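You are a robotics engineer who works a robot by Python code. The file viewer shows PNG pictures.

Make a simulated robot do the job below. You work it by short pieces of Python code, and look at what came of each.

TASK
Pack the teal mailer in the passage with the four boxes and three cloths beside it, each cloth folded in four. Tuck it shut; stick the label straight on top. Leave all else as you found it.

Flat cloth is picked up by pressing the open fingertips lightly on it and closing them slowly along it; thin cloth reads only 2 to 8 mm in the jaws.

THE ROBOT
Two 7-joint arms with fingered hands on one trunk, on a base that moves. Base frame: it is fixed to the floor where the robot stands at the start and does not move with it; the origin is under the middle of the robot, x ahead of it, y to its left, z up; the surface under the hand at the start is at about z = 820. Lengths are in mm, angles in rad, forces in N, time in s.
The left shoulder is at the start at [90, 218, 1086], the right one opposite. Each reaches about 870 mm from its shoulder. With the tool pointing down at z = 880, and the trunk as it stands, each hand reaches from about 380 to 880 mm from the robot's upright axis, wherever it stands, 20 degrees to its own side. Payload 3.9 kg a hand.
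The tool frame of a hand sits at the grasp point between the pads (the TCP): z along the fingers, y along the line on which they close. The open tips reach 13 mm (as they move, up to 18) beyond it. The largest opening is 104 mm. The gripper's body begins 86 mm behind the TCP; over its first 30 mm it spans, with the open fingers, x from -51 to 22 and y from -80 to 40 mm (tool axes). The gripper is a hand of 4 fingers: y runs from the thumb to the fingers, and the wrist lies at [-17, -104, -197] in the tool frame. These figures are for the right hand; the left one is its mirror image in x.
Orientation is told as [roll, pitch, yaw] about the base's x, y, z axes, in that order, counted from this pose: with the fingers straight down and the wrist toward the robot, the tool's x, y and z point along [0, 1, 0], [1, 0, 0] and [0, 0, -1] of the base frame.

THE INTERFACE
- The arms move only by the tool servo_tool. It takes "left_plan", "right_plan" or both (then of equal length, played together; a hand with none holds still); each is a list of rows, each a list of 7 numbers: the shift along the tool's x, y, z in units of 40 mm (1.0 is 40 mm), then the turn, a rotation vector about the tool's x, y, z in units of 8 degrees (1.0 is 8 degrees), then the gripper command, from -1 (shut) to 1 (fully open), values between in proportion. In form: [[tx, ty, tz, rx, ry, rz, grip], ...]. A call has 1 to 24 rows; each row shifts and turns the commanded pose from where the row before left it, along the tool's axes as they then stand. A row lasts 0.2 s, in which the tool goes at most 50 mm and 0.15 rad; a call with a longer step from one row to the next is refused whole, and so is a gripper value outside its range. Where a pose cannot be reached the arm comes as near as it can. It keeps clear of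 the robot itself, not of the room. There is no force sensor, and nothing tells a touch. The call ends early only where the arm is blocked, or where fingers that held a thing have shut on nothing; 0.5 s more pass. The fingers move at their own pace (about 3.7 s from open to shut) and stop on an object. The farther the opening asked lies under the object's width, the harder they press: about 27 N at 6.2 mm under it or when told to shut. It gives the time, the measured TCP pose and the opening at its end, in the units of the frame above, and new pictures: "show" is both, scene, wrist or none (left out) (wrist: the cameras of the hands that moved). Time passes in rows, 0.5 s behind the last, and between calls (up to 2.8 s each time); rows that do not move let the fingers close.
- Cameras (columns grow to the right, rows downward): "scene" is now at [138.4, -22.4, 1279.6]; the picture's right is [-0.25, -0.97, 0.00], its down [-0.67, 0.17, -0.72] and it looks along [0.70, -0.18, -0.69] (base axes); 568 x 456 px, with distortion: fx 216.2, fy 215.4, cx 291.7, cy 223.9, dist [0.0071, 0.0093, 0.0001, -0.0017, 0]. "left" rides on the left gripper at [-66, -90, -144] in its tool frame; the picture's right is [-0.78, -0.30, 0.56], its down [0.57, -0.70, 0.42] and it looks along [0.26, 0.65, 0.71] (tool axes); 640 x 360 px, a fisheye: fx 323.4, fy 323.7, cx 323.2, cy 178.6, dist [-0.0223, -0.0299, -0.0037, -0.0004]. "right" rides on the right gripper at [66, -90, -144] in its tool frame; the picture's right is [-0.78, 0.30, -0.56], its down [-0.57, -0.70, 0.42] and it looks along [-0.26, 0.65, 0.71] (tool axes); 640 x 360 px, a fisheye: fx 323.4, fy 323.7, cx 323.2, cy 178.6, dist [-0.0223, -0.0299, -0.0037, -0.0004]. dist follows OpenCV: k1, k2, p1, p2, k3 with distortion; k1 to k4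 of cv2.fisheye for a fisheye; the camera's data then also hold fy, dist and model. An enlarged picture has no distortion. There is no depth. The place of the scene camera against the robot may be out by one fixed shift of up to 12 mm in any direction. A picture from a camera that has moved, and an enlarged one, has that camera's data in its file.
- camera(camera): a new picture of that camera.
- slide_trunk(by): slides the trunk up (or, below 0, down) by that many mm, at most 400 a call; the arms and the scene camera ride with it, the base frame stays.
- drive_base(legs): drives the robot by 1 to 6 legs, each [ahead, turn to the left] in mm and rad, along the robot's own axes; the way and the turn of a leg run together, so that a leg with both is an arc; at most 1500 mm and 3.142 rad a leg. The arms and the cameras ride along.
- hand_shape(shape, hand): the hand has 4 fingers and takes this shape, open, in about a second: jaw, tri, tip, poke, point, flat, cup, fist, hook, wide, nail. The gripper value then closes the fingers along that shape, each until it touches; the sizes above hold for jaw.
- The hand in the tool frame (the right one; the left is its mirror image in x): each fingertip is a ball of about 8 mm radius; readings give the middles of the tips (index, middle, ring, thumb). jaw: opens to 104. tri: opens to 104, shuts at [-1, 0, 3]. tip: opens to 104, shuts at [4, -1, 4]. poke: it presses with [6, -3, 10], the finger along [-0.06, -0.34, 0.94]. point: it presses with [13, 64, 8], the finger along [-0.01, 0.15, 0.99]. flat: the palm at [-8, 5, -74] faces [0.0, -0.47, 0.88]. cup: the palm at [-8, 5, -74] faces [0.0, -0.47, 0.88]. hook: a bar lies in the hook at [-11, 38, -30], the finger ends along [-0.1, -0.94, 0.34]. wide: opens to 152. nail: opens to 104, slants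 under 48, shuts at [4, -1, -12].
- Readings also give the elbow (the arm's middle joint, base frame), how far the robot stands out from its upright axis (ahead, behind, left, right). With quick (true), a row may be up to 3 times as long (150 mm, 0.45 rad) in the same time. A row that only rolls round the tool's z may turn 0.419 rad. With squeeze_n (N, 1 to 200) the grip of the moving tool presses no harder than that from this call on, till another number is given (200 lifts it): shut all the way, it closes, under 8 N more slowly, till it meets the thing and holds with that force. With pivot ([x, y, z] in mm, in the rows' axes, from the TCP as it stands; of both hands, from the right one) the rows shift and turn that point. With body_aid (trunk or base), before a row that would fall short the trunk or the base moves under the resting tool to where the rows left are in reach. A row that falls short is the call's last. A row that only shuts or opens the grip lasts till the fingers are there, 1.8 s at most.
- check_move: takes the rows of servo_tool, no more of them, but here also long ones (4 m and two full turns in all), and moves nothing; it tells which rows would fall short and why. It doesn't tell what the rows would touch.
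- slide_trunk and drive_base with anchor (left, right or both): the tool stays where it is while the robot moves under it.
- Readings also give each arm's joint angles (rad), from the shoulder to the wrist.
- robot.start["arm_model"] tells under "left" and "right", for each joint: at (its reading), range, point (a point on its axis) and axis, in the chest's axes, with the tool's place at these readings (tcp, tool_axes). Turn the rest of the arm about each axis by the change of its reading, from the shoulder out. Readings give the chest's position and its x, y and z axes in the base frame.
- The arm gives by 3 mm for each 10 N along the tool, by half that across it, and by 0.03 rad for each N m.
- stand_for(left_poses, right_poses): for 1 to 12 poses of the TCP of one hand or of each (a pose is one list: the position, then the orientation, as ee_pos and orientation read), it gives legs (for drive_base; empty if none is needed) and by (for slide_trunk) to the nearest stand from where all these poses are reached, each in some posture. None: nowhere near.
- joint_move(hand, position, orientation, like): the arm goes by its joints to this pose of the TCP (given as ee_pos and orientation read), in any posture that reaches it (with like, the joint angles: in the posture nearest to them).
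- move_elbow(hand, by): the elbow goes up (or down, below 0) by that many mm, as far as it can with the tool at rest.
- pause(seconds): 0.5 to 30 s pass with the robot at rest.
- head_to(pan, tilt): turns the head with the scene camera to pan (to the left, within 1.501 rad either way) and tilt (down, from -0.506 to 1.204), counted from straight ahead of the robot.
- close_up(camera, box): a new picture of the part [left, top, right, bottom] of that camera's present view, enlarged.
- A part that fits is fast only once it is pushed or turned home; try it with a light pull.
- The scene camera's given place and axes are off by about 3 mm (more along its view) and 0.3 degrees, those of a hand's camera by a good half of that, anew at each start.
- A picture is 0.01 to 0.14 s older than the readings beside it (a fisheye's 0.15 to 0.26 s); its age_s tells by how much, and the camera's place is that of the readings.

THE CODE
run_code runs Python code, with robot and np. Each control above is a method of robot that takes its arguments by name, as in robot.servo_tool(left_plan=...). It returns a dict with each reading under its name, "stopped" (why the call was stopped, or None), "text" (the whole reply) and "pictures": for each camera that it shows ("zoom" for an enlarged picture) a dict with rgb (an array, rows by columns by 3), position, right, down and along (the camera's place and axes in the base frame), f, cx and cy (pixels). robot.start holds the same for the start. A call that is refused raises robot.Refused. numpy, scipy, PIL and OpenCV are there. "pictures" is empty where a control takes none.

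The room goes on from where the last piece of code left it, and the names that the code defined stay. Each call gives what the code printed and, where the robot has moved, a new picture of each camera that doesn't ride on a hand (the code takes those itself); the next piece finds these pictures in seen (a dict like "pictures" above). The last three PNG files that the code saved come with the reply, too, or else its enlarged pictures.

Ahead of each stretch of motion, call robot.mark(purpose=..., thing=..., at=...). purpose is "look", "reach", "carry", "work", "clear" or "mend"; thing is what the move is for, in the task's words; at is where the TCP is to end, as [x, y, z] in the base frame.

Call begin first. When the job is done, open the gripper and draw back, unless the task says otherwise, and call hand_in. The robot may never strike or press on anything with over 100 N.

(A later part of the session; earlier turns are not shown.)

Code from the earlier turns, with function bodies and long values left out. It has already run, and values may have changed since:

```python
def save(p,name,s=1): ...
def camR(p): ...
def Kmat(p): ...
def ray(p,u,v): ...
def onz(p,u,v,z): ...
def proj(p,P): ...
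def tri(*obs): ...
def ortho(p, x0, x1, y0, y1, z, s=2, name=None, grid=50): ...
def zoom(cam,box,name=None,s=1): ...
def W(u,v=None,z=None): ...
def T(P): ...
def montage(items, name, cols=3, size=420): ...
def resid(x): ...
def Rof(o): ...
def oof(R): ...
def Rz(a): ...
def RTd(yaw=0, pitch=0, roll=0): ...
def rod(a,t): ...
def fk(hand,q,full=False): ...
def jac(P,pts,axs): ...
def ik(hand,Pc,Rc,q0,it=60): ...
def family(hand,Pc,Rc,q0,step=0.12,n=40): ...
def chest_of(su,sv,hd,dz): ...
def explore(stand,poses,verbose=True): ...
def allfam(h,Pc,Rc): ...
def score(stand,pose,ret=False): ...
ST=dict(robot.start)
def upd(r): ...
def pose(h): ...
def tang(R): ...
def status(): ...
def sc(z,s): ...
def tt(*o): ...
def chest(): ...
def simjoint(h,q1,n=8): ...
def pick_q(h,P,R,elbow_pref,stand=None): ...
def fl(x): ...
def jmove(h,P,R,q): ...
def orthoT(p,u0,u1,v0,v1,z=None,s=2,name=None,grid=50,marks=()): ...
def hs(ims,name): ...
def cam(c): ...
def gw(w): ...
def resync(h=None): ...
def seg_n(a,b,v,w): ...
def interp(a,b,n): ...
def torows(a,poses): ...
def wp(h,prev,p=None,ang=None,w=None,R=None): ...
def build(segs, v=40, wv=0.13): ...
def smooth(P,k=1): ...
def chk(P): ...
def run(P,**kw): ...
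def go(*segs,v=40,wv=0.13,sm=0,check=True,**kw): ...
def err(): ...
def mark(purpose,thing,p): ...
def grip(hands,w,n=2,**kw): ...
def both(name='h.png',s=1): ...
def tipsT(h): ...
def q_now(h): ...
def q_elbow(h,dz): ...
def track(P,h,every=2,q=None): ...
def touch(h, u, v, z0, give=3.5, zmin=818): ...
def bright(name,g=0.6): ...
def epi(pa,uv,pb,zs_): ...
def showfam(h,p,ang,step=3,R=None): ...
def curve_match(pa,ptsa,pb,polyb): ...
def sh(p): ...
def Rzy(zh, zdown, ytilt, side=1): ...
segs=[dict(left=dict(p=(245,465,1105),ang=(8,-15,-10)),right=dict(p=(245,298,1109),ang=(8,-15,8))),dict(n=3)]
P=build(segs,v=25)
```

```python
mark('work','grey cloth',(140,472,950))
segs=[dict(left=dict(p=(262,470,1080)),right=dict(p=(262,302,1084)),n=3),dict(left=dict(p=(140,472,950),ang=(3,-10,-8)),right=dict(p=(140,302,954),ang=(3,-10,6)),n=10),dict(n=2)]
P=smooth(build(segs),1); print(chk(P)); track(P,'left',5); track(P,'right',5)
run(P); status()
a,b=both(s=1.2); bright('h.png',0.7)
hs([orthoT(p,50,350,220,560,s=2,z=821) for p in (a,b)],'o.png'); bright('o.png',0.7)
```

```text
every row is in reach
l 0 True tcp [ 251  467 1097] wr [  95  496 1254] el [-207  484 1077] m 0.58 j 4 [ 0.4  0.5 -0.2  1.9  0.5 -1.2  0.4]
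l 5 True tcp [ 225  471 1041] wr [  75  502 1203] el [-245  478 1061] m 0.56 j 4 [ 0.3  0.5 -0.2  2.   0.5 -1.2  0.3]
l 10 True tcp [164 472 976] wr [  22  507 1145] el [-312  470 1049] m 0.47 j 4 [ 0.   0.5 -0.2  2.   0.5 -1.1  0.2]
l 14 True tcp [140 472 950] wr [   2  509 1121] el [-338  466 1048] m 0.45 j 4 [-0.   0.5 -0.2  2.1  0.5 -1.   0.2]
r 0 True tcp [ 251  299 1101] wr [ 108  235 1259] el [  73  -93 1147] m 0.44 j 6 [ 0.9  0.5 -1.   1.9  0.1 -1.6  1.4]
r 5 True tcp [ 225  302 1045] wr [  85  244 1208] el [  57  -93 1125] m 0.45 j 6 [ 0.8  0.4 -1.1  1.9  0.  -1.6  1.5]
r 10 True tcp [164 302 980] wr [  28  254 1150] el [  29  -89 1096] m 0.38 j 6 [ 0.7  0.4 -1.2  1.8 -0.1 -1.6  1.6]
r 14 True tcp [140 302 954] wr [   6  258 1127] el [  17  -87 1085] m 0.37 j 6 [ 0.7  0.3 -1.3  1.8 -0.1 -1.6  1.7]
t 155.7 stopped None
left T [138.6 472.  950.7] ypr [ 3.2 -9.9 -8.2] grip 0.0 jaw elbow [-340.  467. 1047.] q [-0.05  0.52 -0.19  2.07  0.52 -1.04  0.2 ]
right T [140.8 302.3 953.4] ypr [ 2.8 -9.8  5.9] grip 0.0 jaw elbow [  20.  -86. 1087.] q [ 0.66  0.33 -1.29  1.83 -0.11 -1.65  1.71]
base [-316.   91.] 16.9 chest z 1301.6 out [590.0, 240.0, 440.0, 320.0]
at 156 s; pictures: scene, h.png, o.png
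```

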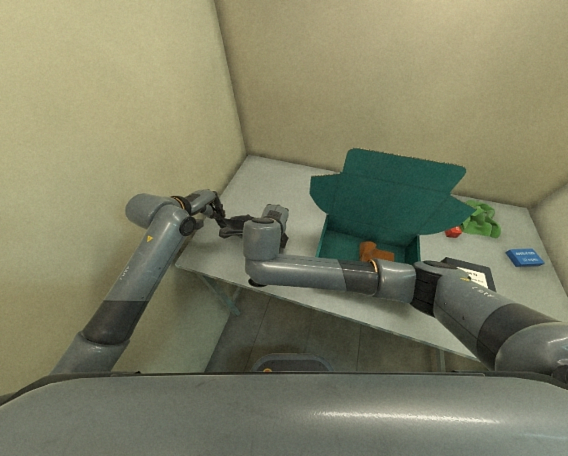

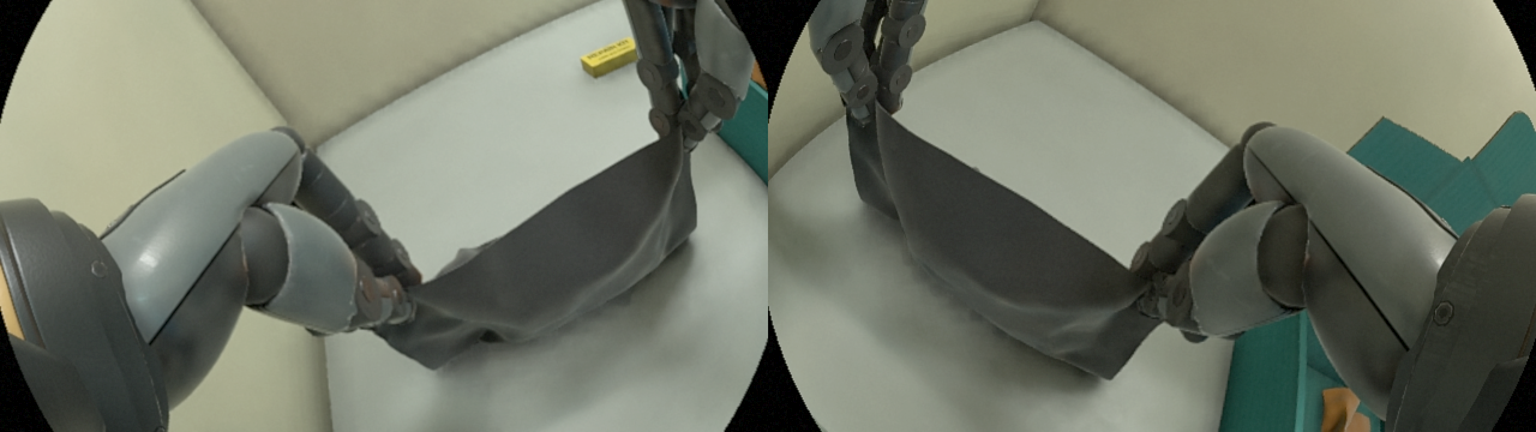

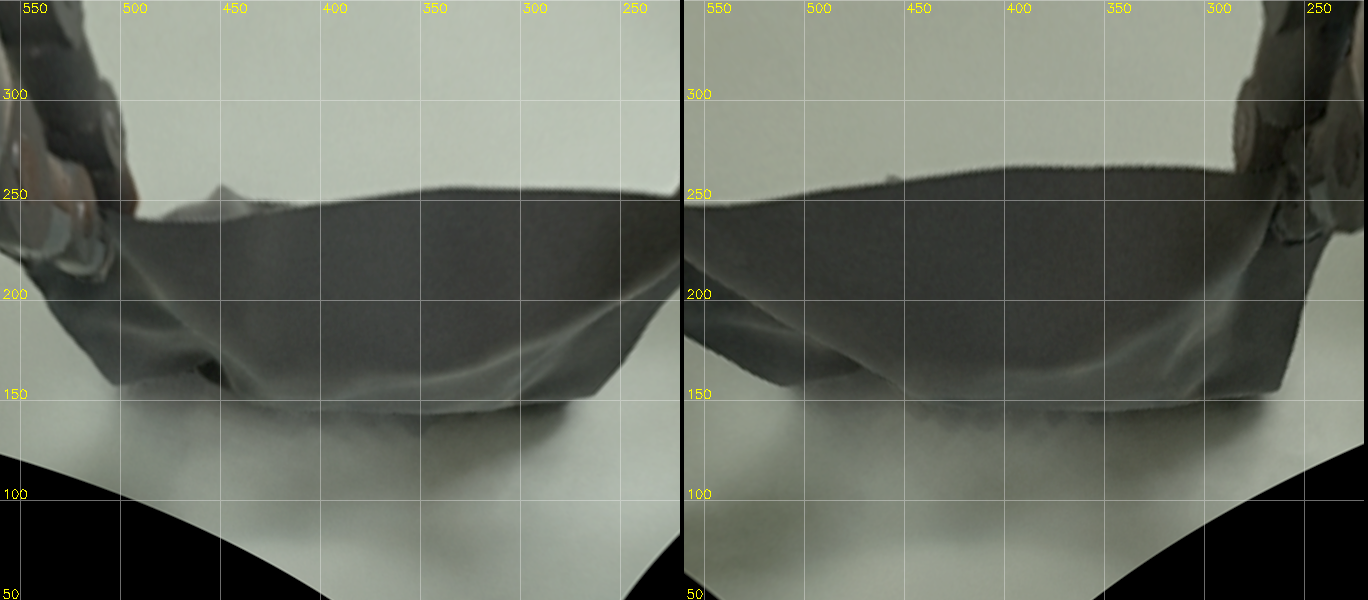

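```python
mark('work','grey cloth',(40,472,858))
segs=[dict(left=dict(p=(35,472,858),ang=(3,-5,-8)),right=dict(p=(35,302,862),ang=(3,-5,6)),n=8),dict(n=1)]
P=build(segs); print(chk(P)); track(P,'left',5); track(P,'right',5)
run(P); status()
a,b=both(s=1.2); bright('h.png',0.7)
zs=zoom('scene',[185,185,305,285])
hs([orthoT(p,0,300,220,560,s=1.7,z=821) for p in (a,b,zs)],'o.png'); bright('o.png',0.7)
```

```text
every row is in reach
l 0 True tcp [127 472 938] wr [ -10  509 1111] el [-351  464 1047] m 0.43 j 4 [-0.1  0.5 -0.2  2.1  0.5 -1.   0.2]
l 5 True tcp [ 61 472 881] wr [ -66  509 1061] el [-411  447 1055] m 0.4 j 4 [-0.3  0.5 -0.2  2.1  0.5 -0.9  0.1]
l 8 True tcp [ 35 472 858] wr [ -88  509 1041] el [-431  441 1060] m 0.4 j 4 [-0.4  0.5 -0.2  2.1  0.5 -0.9  0.1]
r 0 True tcp [127 302 942] wr [  -6  258 1117] el [  14  -87 1082] m 0.36 j 6 [ 0.6  0.3 -1.3  1.8 -0.1 -1.6  1.7]
r 5 True tcp [ 61 302 885] wr [ -62  258 1066] el [ -17  -85 1060] m 0.37 j 6 [ 0.5  0.3 -1.4  1.8 -0.2 -1.6  1.8]
r 8 True tcp [ 35 302 862] wr [ -84  258 1046] el [ -30  -84 1052] m 0.38 j 6 [ 0.5  0.2 -1.5  1.7 -0.2 -1.6  1.9]
t 157.8 stopped None
left T [ 33.7 471.5 858.4] ypr [ 3.1 -5.1 -7.9] grip 0.0 jaw elbow [-433.  440. 1061.] q [-0.38  0.54 -0.19  2.11  0.52 -0.86  0.08]
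right T [ 35.2 302.  861.7] ypr [ 2.8 -4.9  5.7] grip 0.0 jaw elbow [ -32.  -83. 1051.] q [ 0.5   0.24 -1.48  1.74 -0.23 -1.63  1.87]
base [-316.   91.] 16.9 chest z 1301.9 out [490.0, 240.0, 440.0, 310.0]
at 159 s; pictures: scene, h.png, o.png
```

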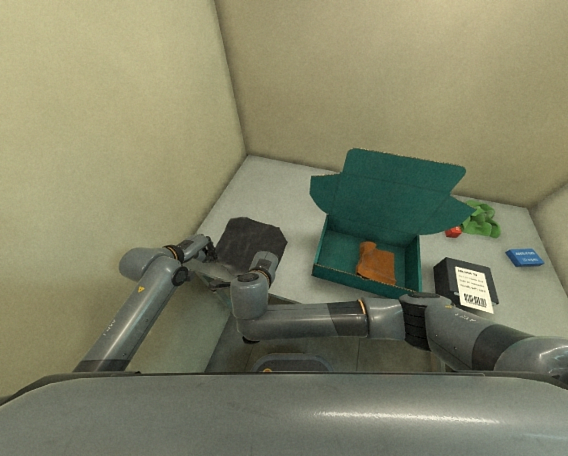

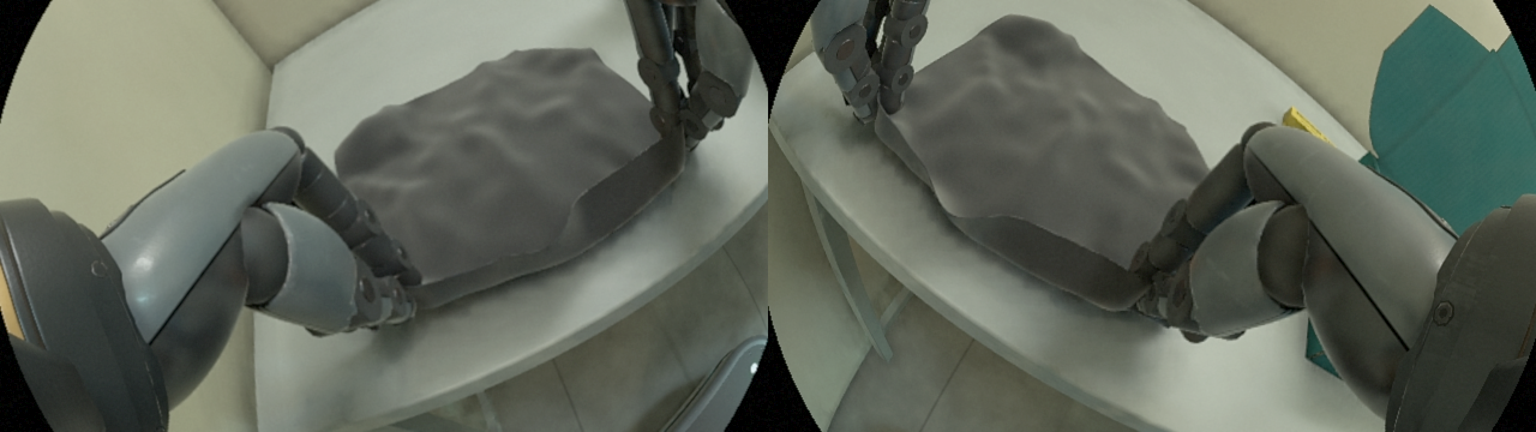

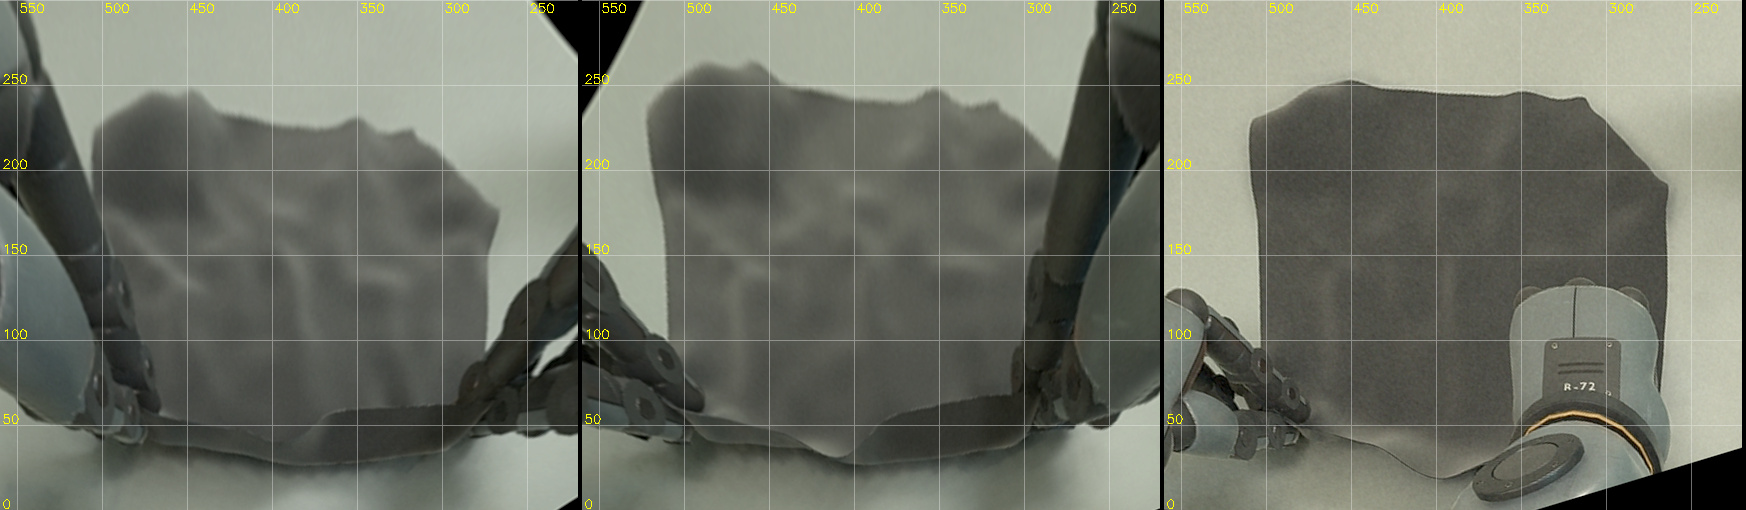

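```python
MM=montage([('left',470,65,50),('left',310,120,45),('right',205,45,45),('scene',279,235,13),('scene',238,224,13),('right',345,115,40)],'m.png',cols=3,size=600); bright('m.png',0.55)
```

```text
at 159 s; pictures: m.png
```

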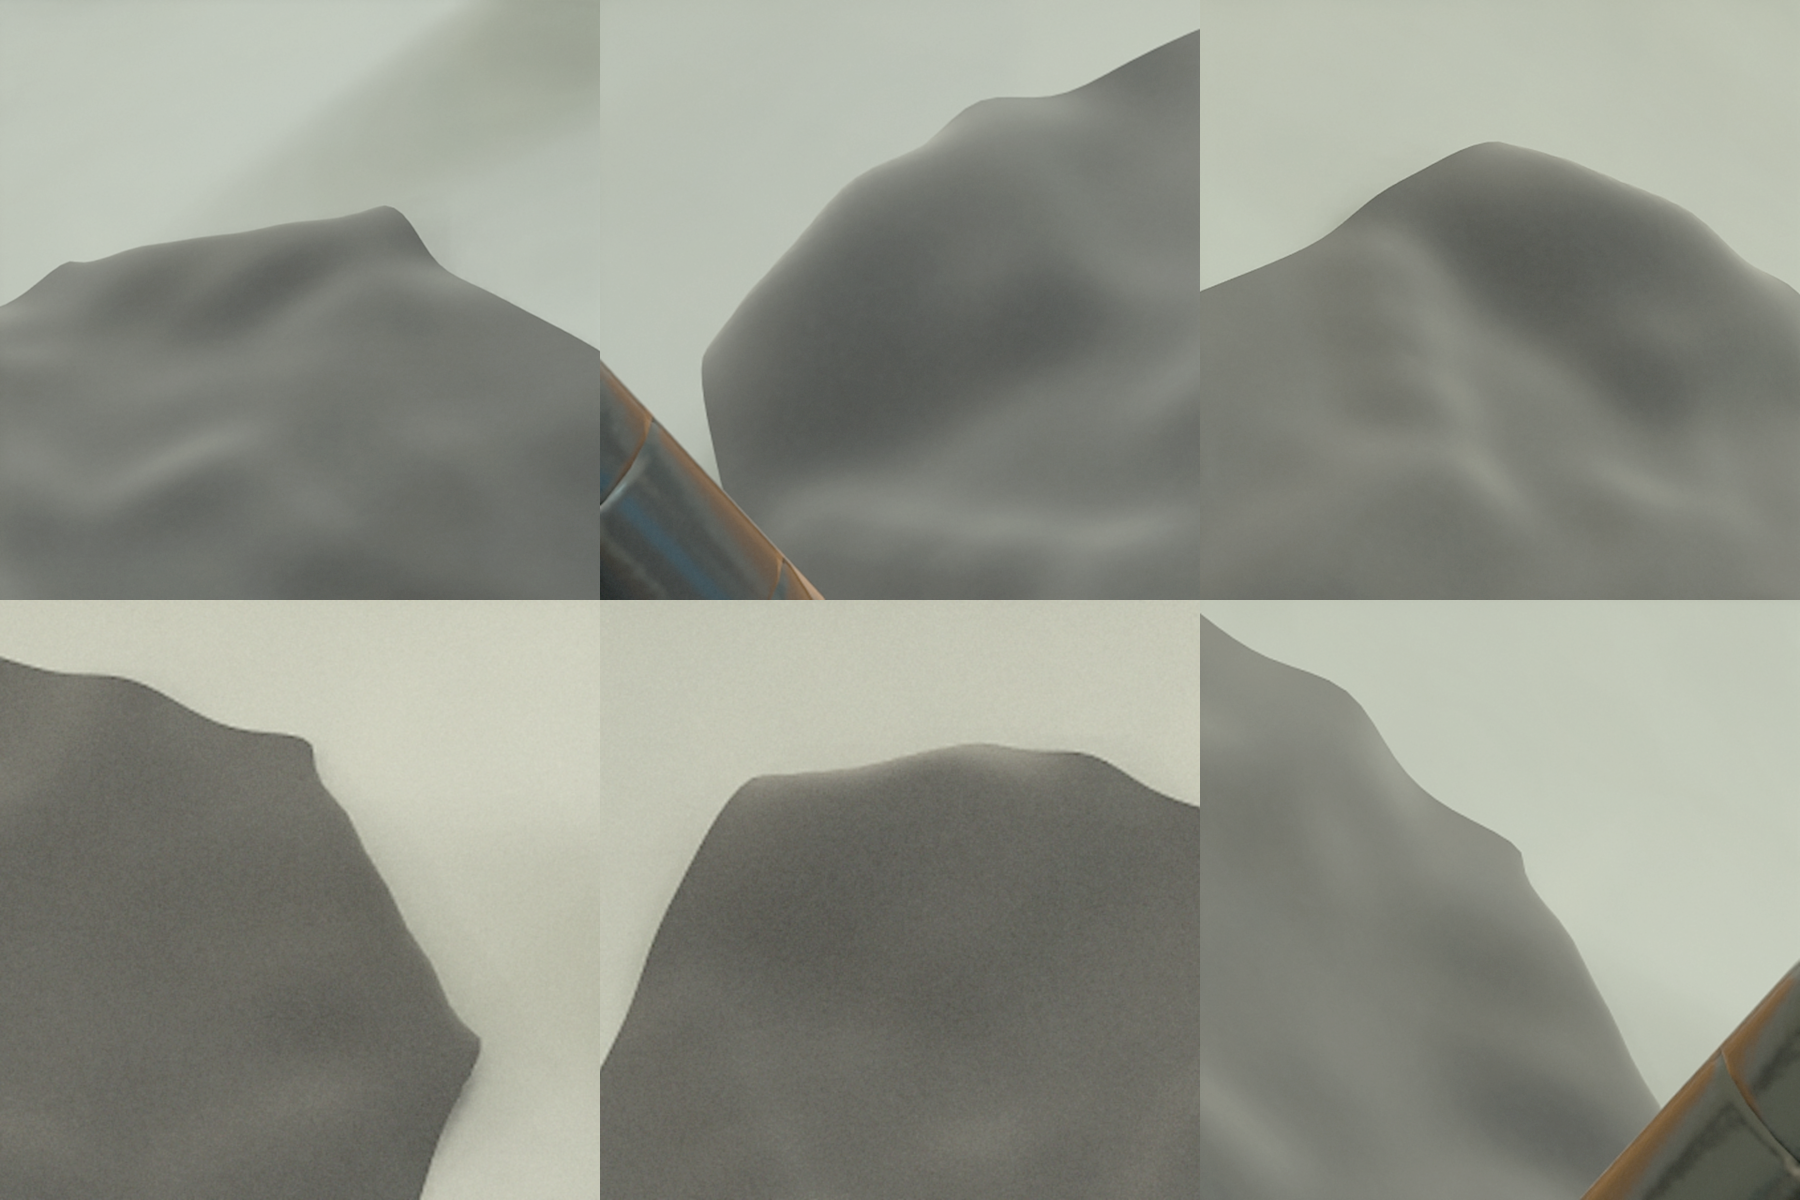

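```python
mark('mend','grey cloth',(112,480,1105))
segs=[dict(left=dict(p=(70,478,940),ang=(3,-5,-6)),right=dict(p=(70,298,944),ang=(5,-5,5))),dict(left=dict(p=(112,478,1102),ang=(3,-8,-5)),right=dict(p=(112,296,1106),ang=(12,-12,5))),dict(n=3)]
P=smooth(build(segs,v=24),1); print(chk(P)); track(P,'left',4); track(P,'right',4)
```

```text
every row is in reach
l 0 True tcp [ 44 474 878] wr [ -79  509 1061] el [-424  447 1060] m 0.37 j 4 [-0.3  0.6 -0.2  2.1  0.5 -0.9  0.1]
l 4 True tcp [ 76 478 963] wr [ -48  508 1146] el [-386  474 1061] m 0.26 j 4 [-0.2  0.6 -0.1  2.3  0.5 -1.1  0.2]
l 8 True tcp [ 100  478 1056] wr [ -29  506 1235] el [-339  504 1071] m 0.18 j 4 [-0.   0.7 -0.1  2.3  0.6 -1.3  0.3]
l 12 True tcp [ 112  478 1102] wr [ -20  505 1280] el [-309  518 1081] m 0.17 j 4 [ 0.1  0.7 -0.   2.3  0.7 -1.4  0.4]
l 13 True tcp [ 112  478 1102] wr [ -20  505 1280] el [-309  518 1081] m 0.17 j 4 [ 0.1  0.7 -0.   2.3  0.7 -1.4  0.4]
r 0 True tcp [ 44 301 882] wr [ -75  257 1067] el [ -26  -86 1055] m 0.35 j 6 [ 0.5  0.3 -1.4  1.8 -0.2 -1.7  1.8]
r 4 True tcp [ 76 298 967] wr [ -44  251 1149] el [   2  -85 1074] m 0.24 j 6 [ 0.6  0.3 -1.3  2.  -0.1 -1.8  1.7]
r 8 True tcp [ 100  297 1060] wr [ -29  239 1233] el [  31  -76 1098] m 0.14 j 6 [ 0.7  0.3 -1.2  2.1 -0.  -1.9  1.5]
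r 12 True tcp [ 112  296 1106] wr [ -20  233 1274] el [  45  -68 1114] m 0.1 j 6 [ 0.8  0.3 -1.1  2.2  0.  -1.9  1.4]
r 13 True tcp [ 112  296 1106] wr [ -20  233 1274] el [  45  -68 1114] m 0.1 j 6 [ 0.8  0.3 -1.1  2.2  0.  -1.9  1.4]
at 159 s; pictures: scene
```

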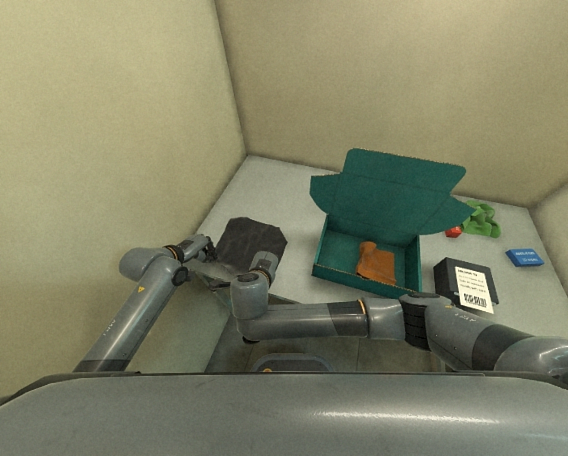

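```python
upd(robot.move_elbow(hand='left',by=-22)); print(T(ST['left_elbow']).round(0))
segs=[dict(left=dict(p=(70,472,940),ang=(3,-5,-6)),right=dict(p=(70,292,944),ang=(7,-9,5))),dict(left=dict(p=(115,470,1102),ang=(3,-8,-5)),right=dict(p=(115,288,1106),ang=(15,-17,5))),dict(n=4)]
P=smooth(build(segs,v=24),1); c=chk(P); print(c); track(P,'left',7); track(P,'right',7)
if c=='every row is in reach': run(P)
status()
a,b=both(s=1.2); bright('h.png',0.7)
MM=montage([('left',545,270,85),('right',100,270,85),('scene',245,235,45)],'m.png',cols=3,size=600); bright('m.png',0.6)
```

```text
[-421.  395. 1040.]
every row is in reach
l 0 True tcp [ 44 472 878] wr [ -79  508 1061] el [-412  401 1038] m 0.37 j 4 [-0.3  0.4 -0.1  2.1  0.5 -1.  -0. ]
l 7 True tcp [  93  471 1021] wr [ -35  500 1202] el [-338  444 1036] m 0.2 j 4 [-0.1  0.4 -0.   2.3  0.5 -1.4  0.1]
l 14 True tcp [ 115  470 1102] wr [ -17  497 1280] el [-280  471 1050] m 0.17 j 4 [ 0.1  0.5 -0.   2.3  0.6 -1.6  0.2]
l 15 True tcp [ 115  470 1102] wr [ -17  497 1280] el [-280  471 1050] m 0.17 j 4 [ 0.1  0.5 -0.   2.3  0.6 -1.6  0.2]
r 0 True tcp [ 44 300 882] wr [ -78  254 1064] el [ -24  -88 1055] m 0.35 j 6 [ 0.5  0.3 -1.5  1.8 -0.2 -1.7  1.8]
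r 7 True tcp [  93  290 1025] wr [ -44  229 1191] el [  25  -97 1092] m 0.22 j 6 [ 0.7  0.4 -1.3  2.1 -0.1 -1.8  1.6]
r 14 True tcp [ 115  288 1106] wr [ -28  215 1261] el [  50  -92 1117] m 0.18 j 6 [ 0.8  0.4 -1.2  2.2 -0.1 -1.8  1.4]
r 15 True tcp [ 115  288 1106] wr [ -28  215 1261] el [  50  -92 1117] m 0.18 j 6 [ 0.8  0.4 -1.2  2.2 -0.1 -1.8  1.4]
t 163.1 stopped None
left T [ 113.6  469.4 1102.6] ypr [ 3.3 -7.8 -5. ] grip 0.0 jaw elbow [-281.  471. 1050.] q [ 0.14  0.46 -0.    2.34  0.56 -1.58  0.25]
right T [ 115.6  287.8 1105.4] ypr [ 14.8 -16.9   4.9] grip 0.0 jaw elbow [  51.  -92. 1119.] q [ 0.78  0.41 -1.17  2.21 -0.06 -1.83  1.45]
base [-316.   91.] 16.9 chest z 1302.4 out [560.0, 240.0, 420.0, 350.0]
at 165 s; pictures: scene, h.png, m.png
```

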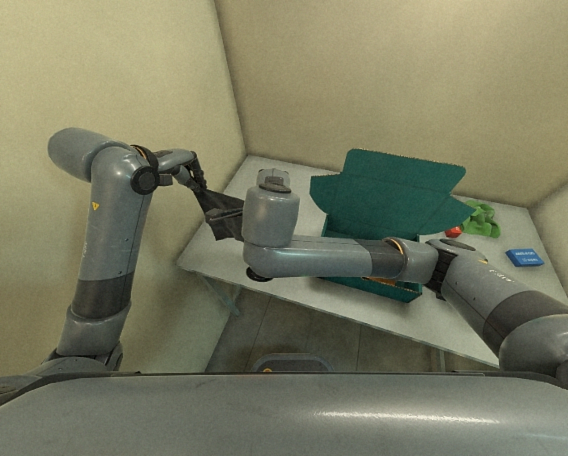

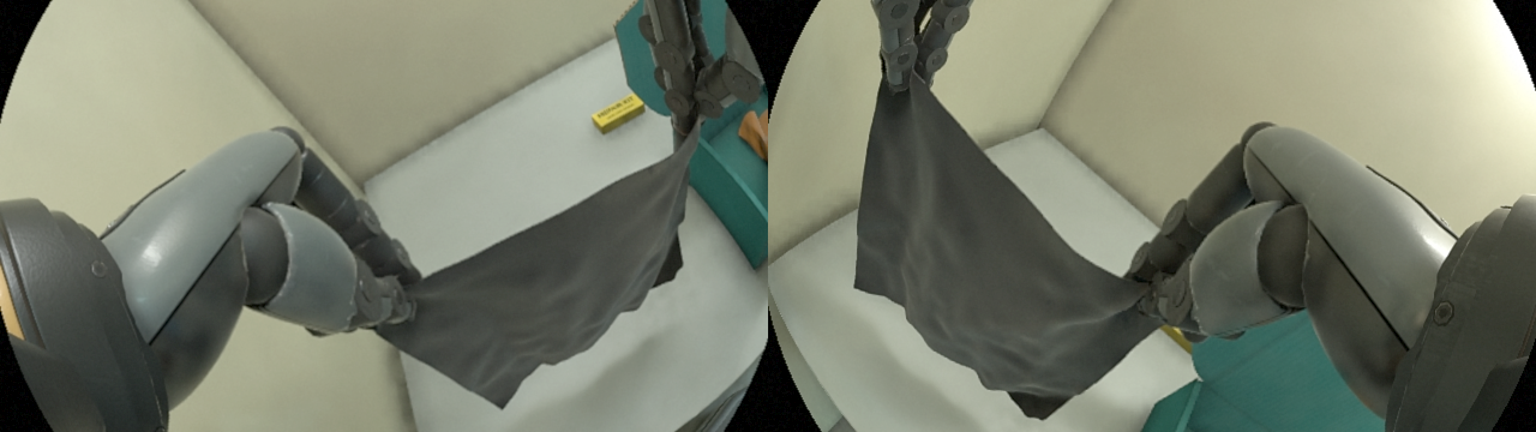

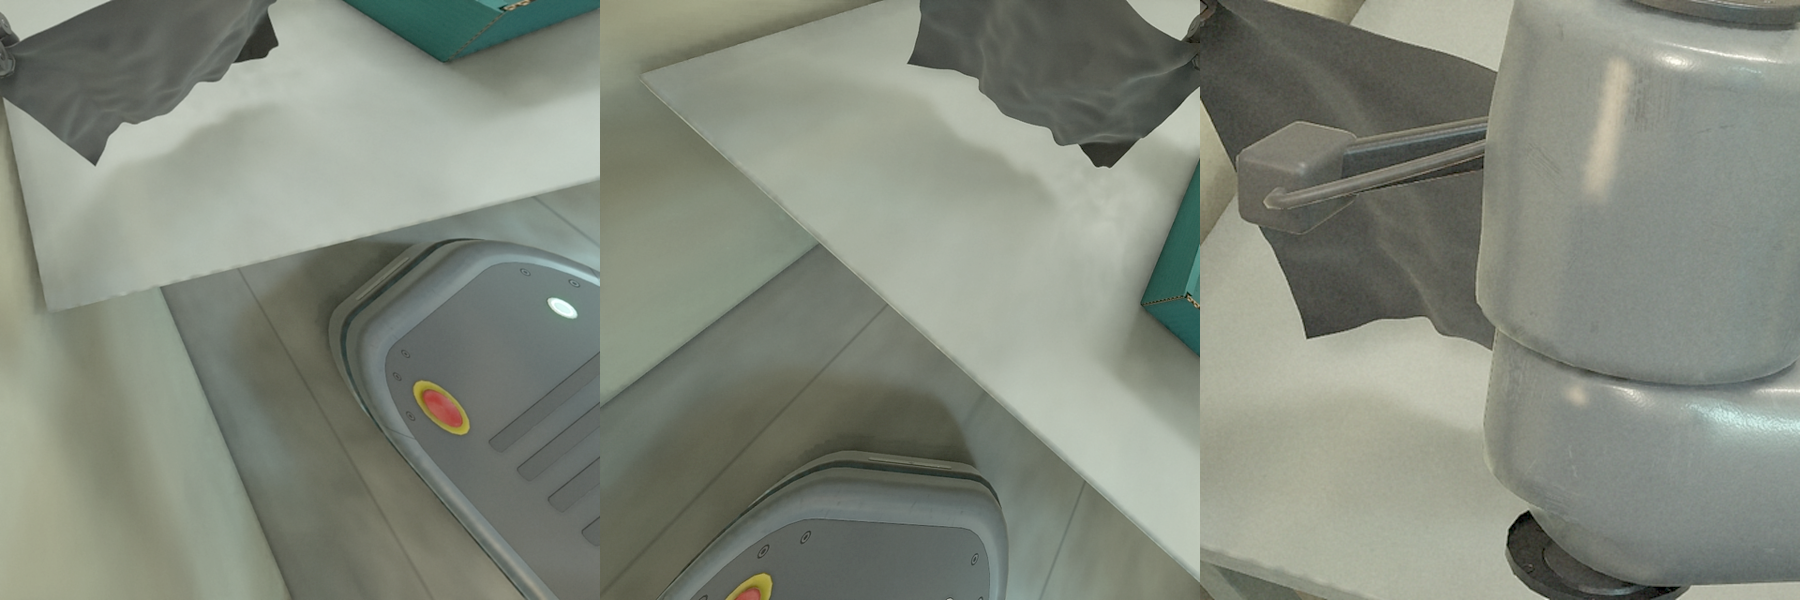

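```python
print('BL',tt((a,502/1.2,408/1.2),(b,87/1.2,287/1.2),(sh(MM[2]),1308,338)),tt((MM[0],96,166),(MM[1],907,63)))
print('BR',tt((MM[0],278,45),(MM[1],1108,167)),tt((MM[0],268,58),(MM[1],1098,166)))
print('mid',tt((MM[0],213,81),(MM[1],1062,145)))
M3=montage([('left',555,225,35),('right',228,330,30)],'m.png',cols=2,size=600); bright('m.png',0.55)
```

```text
BL (array([ 99.2, 493.7, 855. ]), [7.3, 6.4, 1.8]) (array([ 87.7, 485.5, 875.4]), [1.9, 1.9])
BR (array([128. , 269.7, 888.1]), [0.5, 0.5]) (array([127.4, 278.3, 872.3]), [2.4, 2.4])
mid (array([140.5, 324.5, 825.7]), [1.0, 1.0])
at 165 s; pictures: m.png
```

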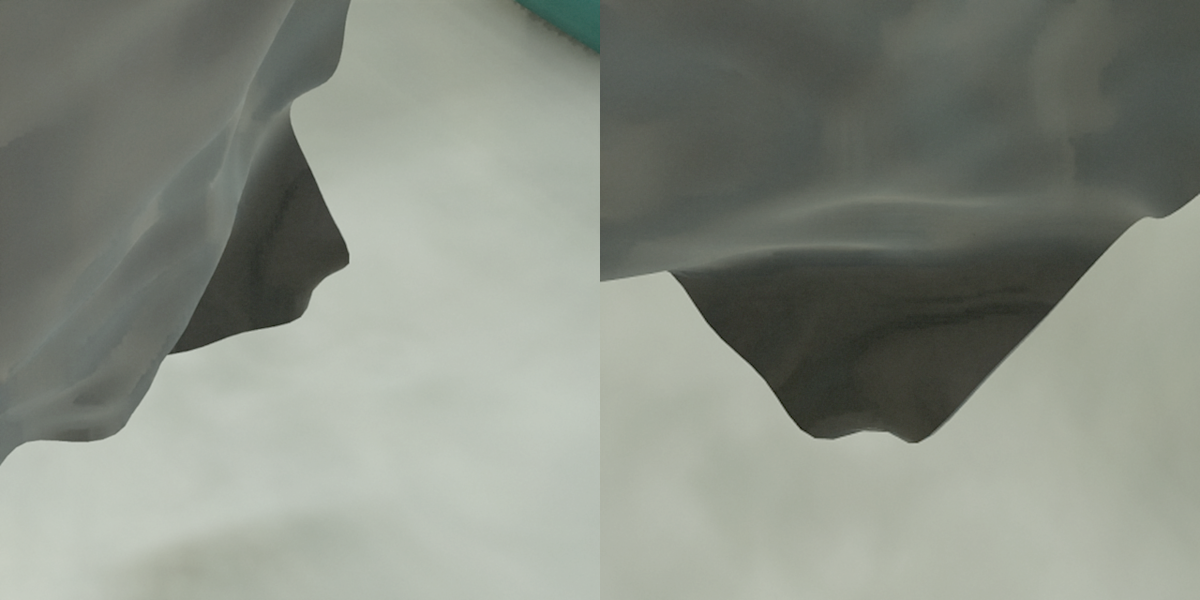

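```python
def two(u,z,vl=470,vr=288,al=None,ar=None,**k):
    d=dict(left=dict(p=(u,vl,z)),right=dict(p=(u,vr,z+4)),**k)
    if al is not None: d['left']['ang']=al
    if ar is not None: d['right']['ang']=ar
    return d
segs=[two(65,1076,al=(3,-3,-5),ar=(15,-12,5),n=6),dict(n=2),two(150,1038,n=7),two(232,945,al=(3,-10,-5),ar=(8,-12,5),n=8),dict(n=1)]
P=smooth(build(segs),2); c=chk(P); print(c); track(P,'left',4); track(P,'right',4);
```

```text
every row is in reach
l 0 True tcp [ 107  470 1098] wr [ -23  497 1278] el [-287  470 1049] m 0.16 j 4 [ 0.1  0.5  0.   2.4  0.6 -1.6  0.2]
l 4 True tcp [  74  470 1081] wr [ -45  498 1268] el [-314  465 1045] m 0.1 j 4 [ 0.   0.5  0.   2.4  0.6 -1.6  0.2]
l 8 True tcp [  78  470 1070] wr [ -38  498 1259] el [-314  464 1045] m 0.12 j 4 [ 0.   0.5  0.   2.4  0.6 -1.6  0.2]
l 12 True tcp [ 126  470 1049] wr [  10  498 1238] el [-283  467 1048] m 0.29 j 4 [ 0.1  0.5 -0.1  2.2  0.5 -1.5  0.2]
l 16 True tcp [ 171  470 1015] wr [  49  497 1200] el [-264  460 1047] m 0.47 j 4 [ 0.2  0.4 -0.1  2.   0.5 -1.4  0.2]
l 20 True tcp [212 470 968] wr [  79  497 1146] el [-252  448 1043] m 0.66 j 4 [ 0.2  0.4 -0.2  1.9  0.4 -1.2  0.2]
l 23 True tcp [232 470 945] wr [  94  497 1118] el [-243  442 1043] m 0.75 j 2 [ 0.2  0.3 -0.2  1.8  0.4 -1.   0.1]
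r 0 True tcp [ 107  288 1102] wr [ -34  215 1259] el [  49  -90 1117] m 0.16 j 6 [ 0.8  0.4 -1.2  2.2 -0.1 -1.8  1.5]
r 4 True tcp [  74  288 1085] wr [ -57  218 1251] el [  38  -83 1105] m 0.11 j 6 [ 0.7  0.4 -1.2  2.2 -0.1 -1.9  1.5]
r 8 True tcp [  78  288 1074] wr [ -51  218 1243] el [  36  -88 1103] m 0.14 j 6 [ 0.7  0.4 -1.2  2.2 -0.1 -1.9  1.5]
r 12 True tcp [ 126  288 1053] wr [  -3  218 1221] el [  41 -108 1109] m 0.29 j 6 [ 0.7  0.4 -1.2  2.1 -0.  -1.7  1.5]
r 16 True tcp [ 170  288 1019] wr [  39  222 1187] el [  41 -117 1110] m 0.44 j 6 [ 0.7  0.5 -1.2  2.  -0.  -1.6  1.5]
r 20 True tcp [211 288 972] wr [  77  230 1141] el [  39 -113 1107] m 0.57 j 6 [ 0.7  0.5 -1.2  1.8 -0.  -1.4  1.5]
r 23 True tcp [232 288 949] wr [  96  235 1117] el [  38 -108 1105] m 0.63 j 6 [ 0.7  0.4 -1.2  1.7 -0.1 -1.4  1.6]
at 165 s; pictures: scene
```

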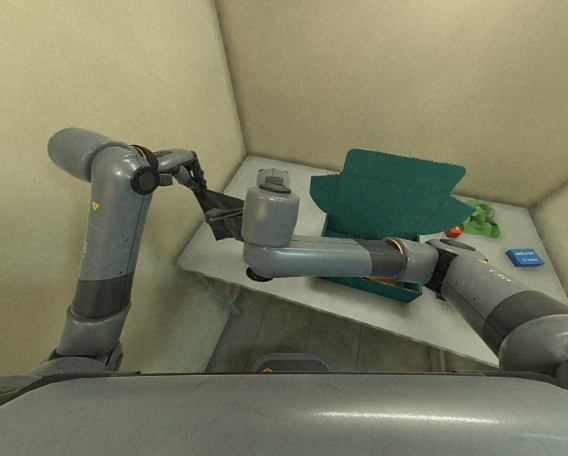

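```python
mark('work','grey cloth',(232,470,945))
run(P); status()
a,b=both(s=1.2); bright('h.png',0.7)
zs=zoom('scene',[185,185,305,285])
hs([orthoT(p,30,330,220,560,s=1.7,z=821) for p in (a,b,zs)],'o.png'); bright('o.png',0.7)
```

```text
t 170.2 stopped None
left T [230.8 469.3 945.8] ypr [ 3.1 -9.9 -5. ] grip 0.0 jaw elbow [-244.  443. 1042.] q [ 0.23  0.36 -0.22  1.76  0.4  -1.05  0.14]
right T [231.3 286.4 948.2] ypr [  8.1 -11.6   4.8] grip 0.0 jaw elbow [  37. -108. 1103.] q [ 0.7   0.43 -1.18  1.71 -0.05 -1.39  1.56]
base [-316.   91.] 16.9 chest z 1301.5 out [680.0, 240.0, 380.0, 360.0]
at 170 s; pictures: scene, h.png, o.png
```

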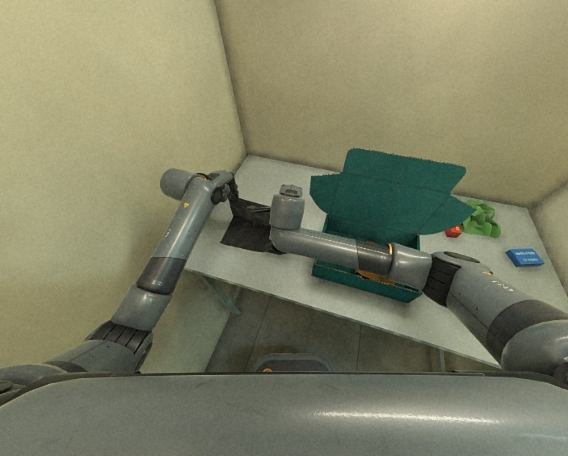

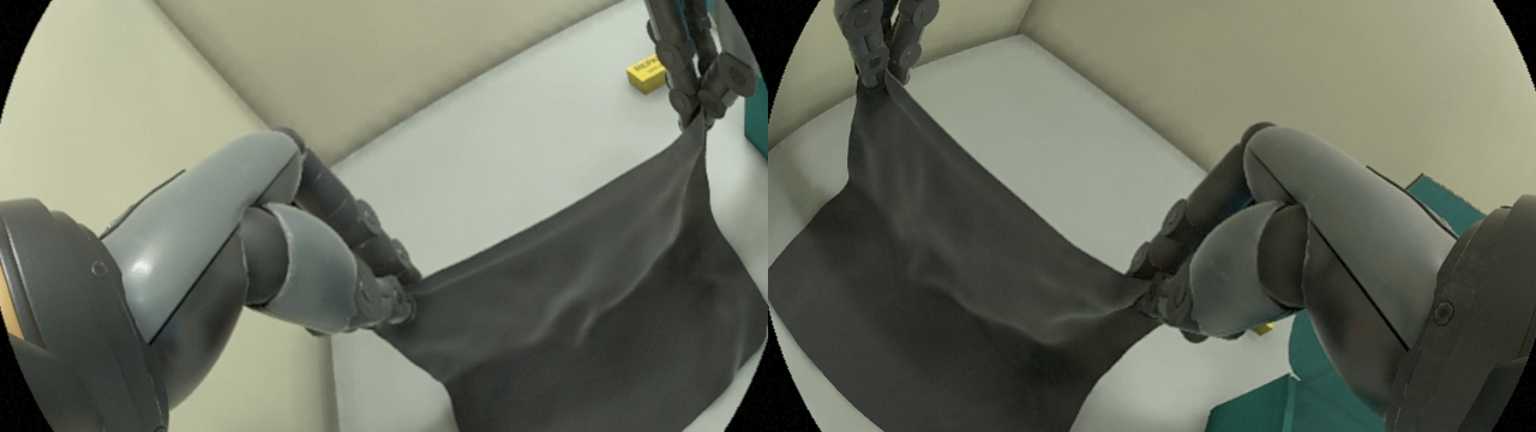

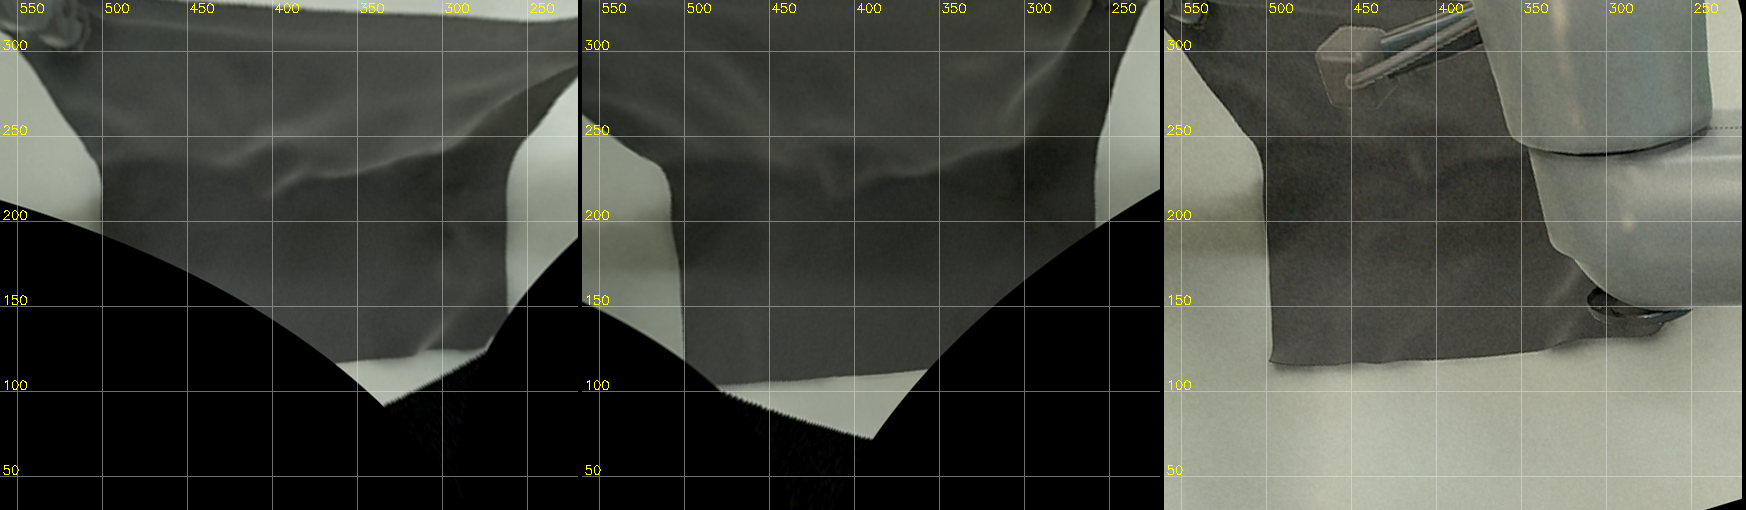

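```python
mark('work','grey cloth',(122,474,842))
segs=[dict(left=dict(p=(170,472,912)),right=dict(p=(178,290,916)),n=5),dict(left=dict(p=(128,474,858),ang=(3,-8,-4)),right=dict(p=(144,293,862),ang=(5,-8,4)),n=5),dict(n=1)]
P=smooth(build(segs),1); c=chk(P); print(c); run(P); status()
a,b=both(s=1.2); bright('h.png',0.7)
zs=zoom('scene',[185,185,305,285])
hs([orthoT(p,50,300,220,560,s=1.7,z=822) for p in (a,b,zs)],'o.png'); bright('o.png',0.7)
MM=montage([('left',570,120,60),('right',70,110,60)],'m.png',cols=2,size=700); bright('m.png',0.6)
```

```text
every row is in reach
t 173.0 stopped None
left T [127.  473.3 858.4] ypr [ 3.1 -7.9 -4.3] grip 0.0 jaw elbow [-347.  425. 1030.] q [-0.11  0.38 -0.23  1.89  0.38 -0.89  0.06]
right T [143.6 291.7 861.4] ypr [ 5.1 -8.   3.8] grip 0.0 jaw elbow [  -4.  -94. 1068.] q [ 0.57  0.32 -1.34  1.63 -0.18 -1.44  1.73]
base [-316.   91.] 16.9 chest z 1301.8 out [580.0, 240.0, 390.0, 330.0]
at 173 s; pictures: scene, h.png, o.png, m.png
```

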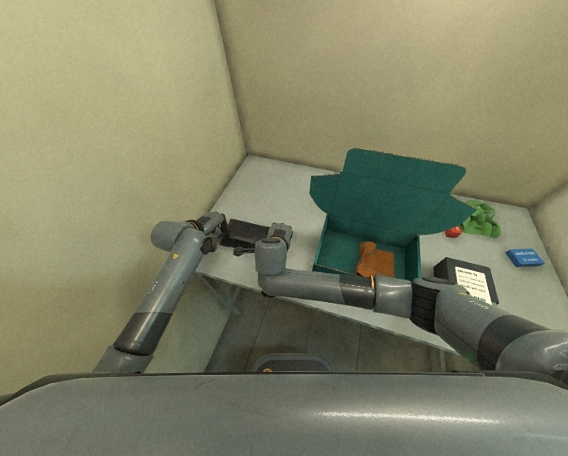

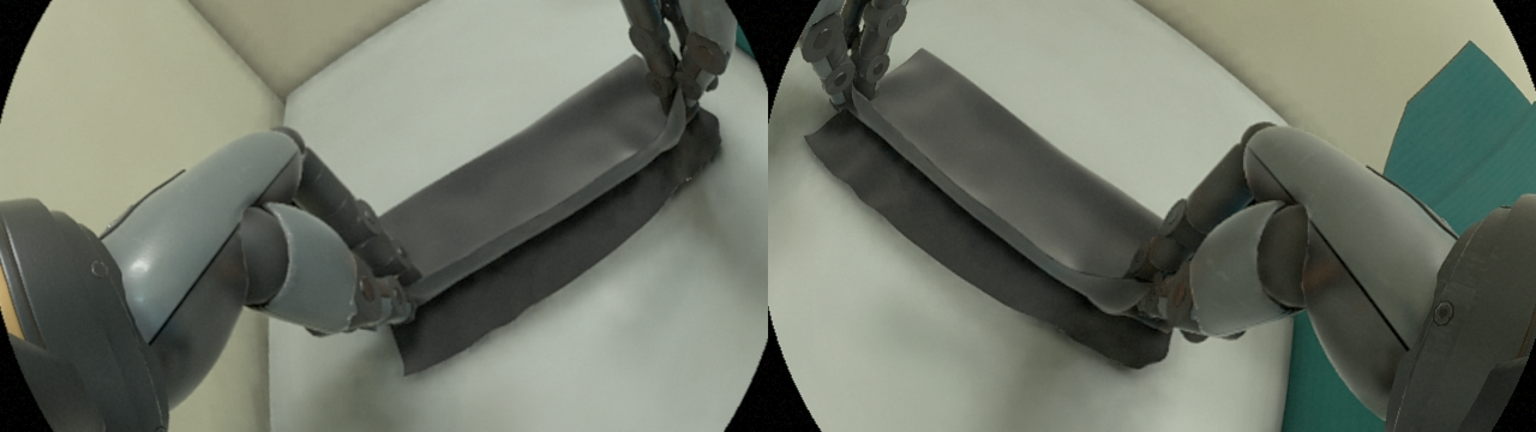

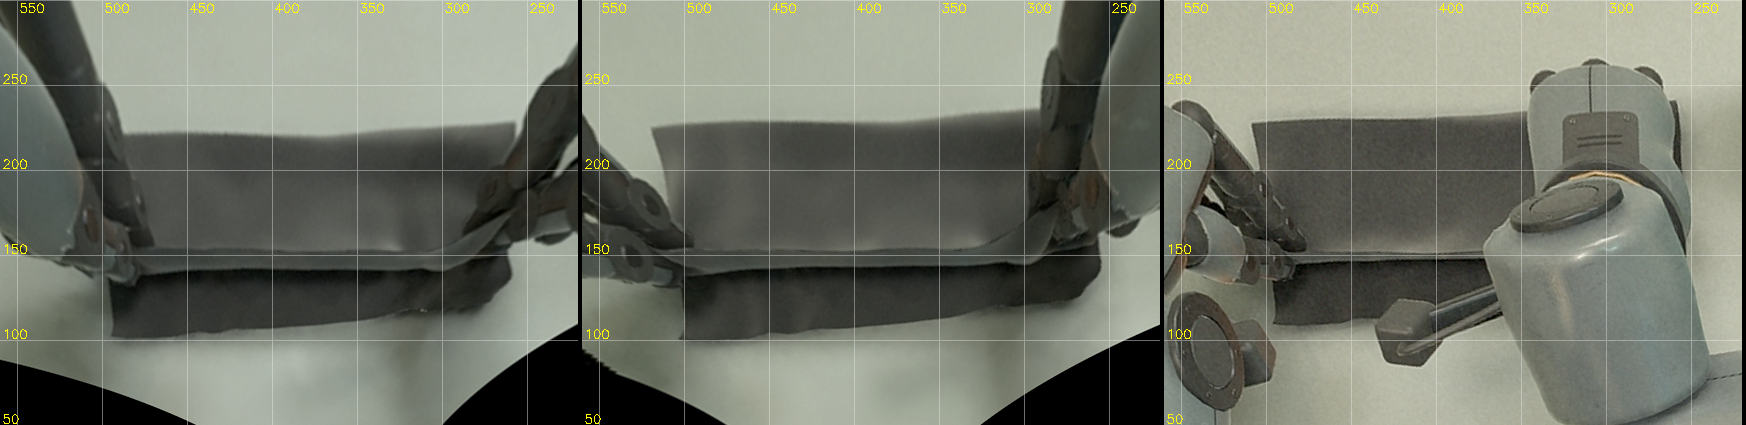

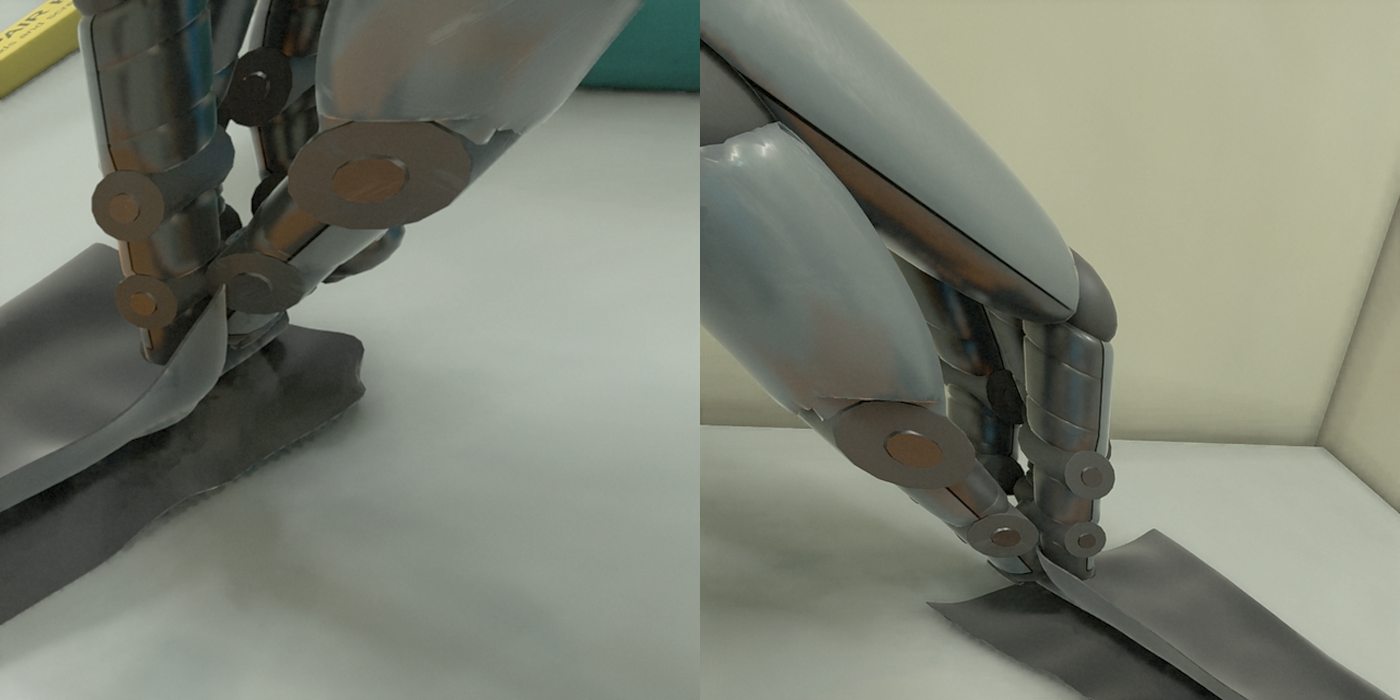

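```python
go(dict(left=dict(p=(116,474,843),ang=(3,-26,-2)),right=dict(p=(134,293,848),ang=(5,-26,2)),n=4),dict(n=1))
mark('clear','grey cloth',(70,490,900))
go(dict(left=dict(p=(110,474,847),w=24),right=dict(p=(128,293,852),w=24),n=4),dict(n=2),dict(left=dict(p=(90,480,875),w=30,ang=(3,-18,0)),right=dict(p=(108,293,880),w=30,ang=(5,-18,0)),n=3),dict(n=1)); status()
a,b=both(s=1.2); bright('h.png',0.7)
zs=zoom('scene',[185,185,305,285])
hs([orthoT(p,50,300,220,560,s=1.7,z=823) for p in (a,b,zs)],'o.png'); bright('o.png',0.7)
```

```text
t 176.8 stopped None
left T [ 89.3 479.6 875.6] ypr [  3.  -18.2   0.1] grip 29.8 jaw elbow [-409.  396. 1035.] q [-0.34  0.35 -0.19  2.04  0.29 -0.68 -0.02]
right T [107.  291.9 878.8] ypr [  5.1 -17.9  -0.3] grip 28.8 jaw elbow [ -20.  -82. 1057.] q [ 0.54  0.26 -1.44  1.64 -0.39 -1.62  1.77]
base [-316.   91.] 16.9 chest z 1301.3 out [550.0, 240.0, 380.0, 310.0]
at 177 s; pictures: scene, h.png, o.png
```

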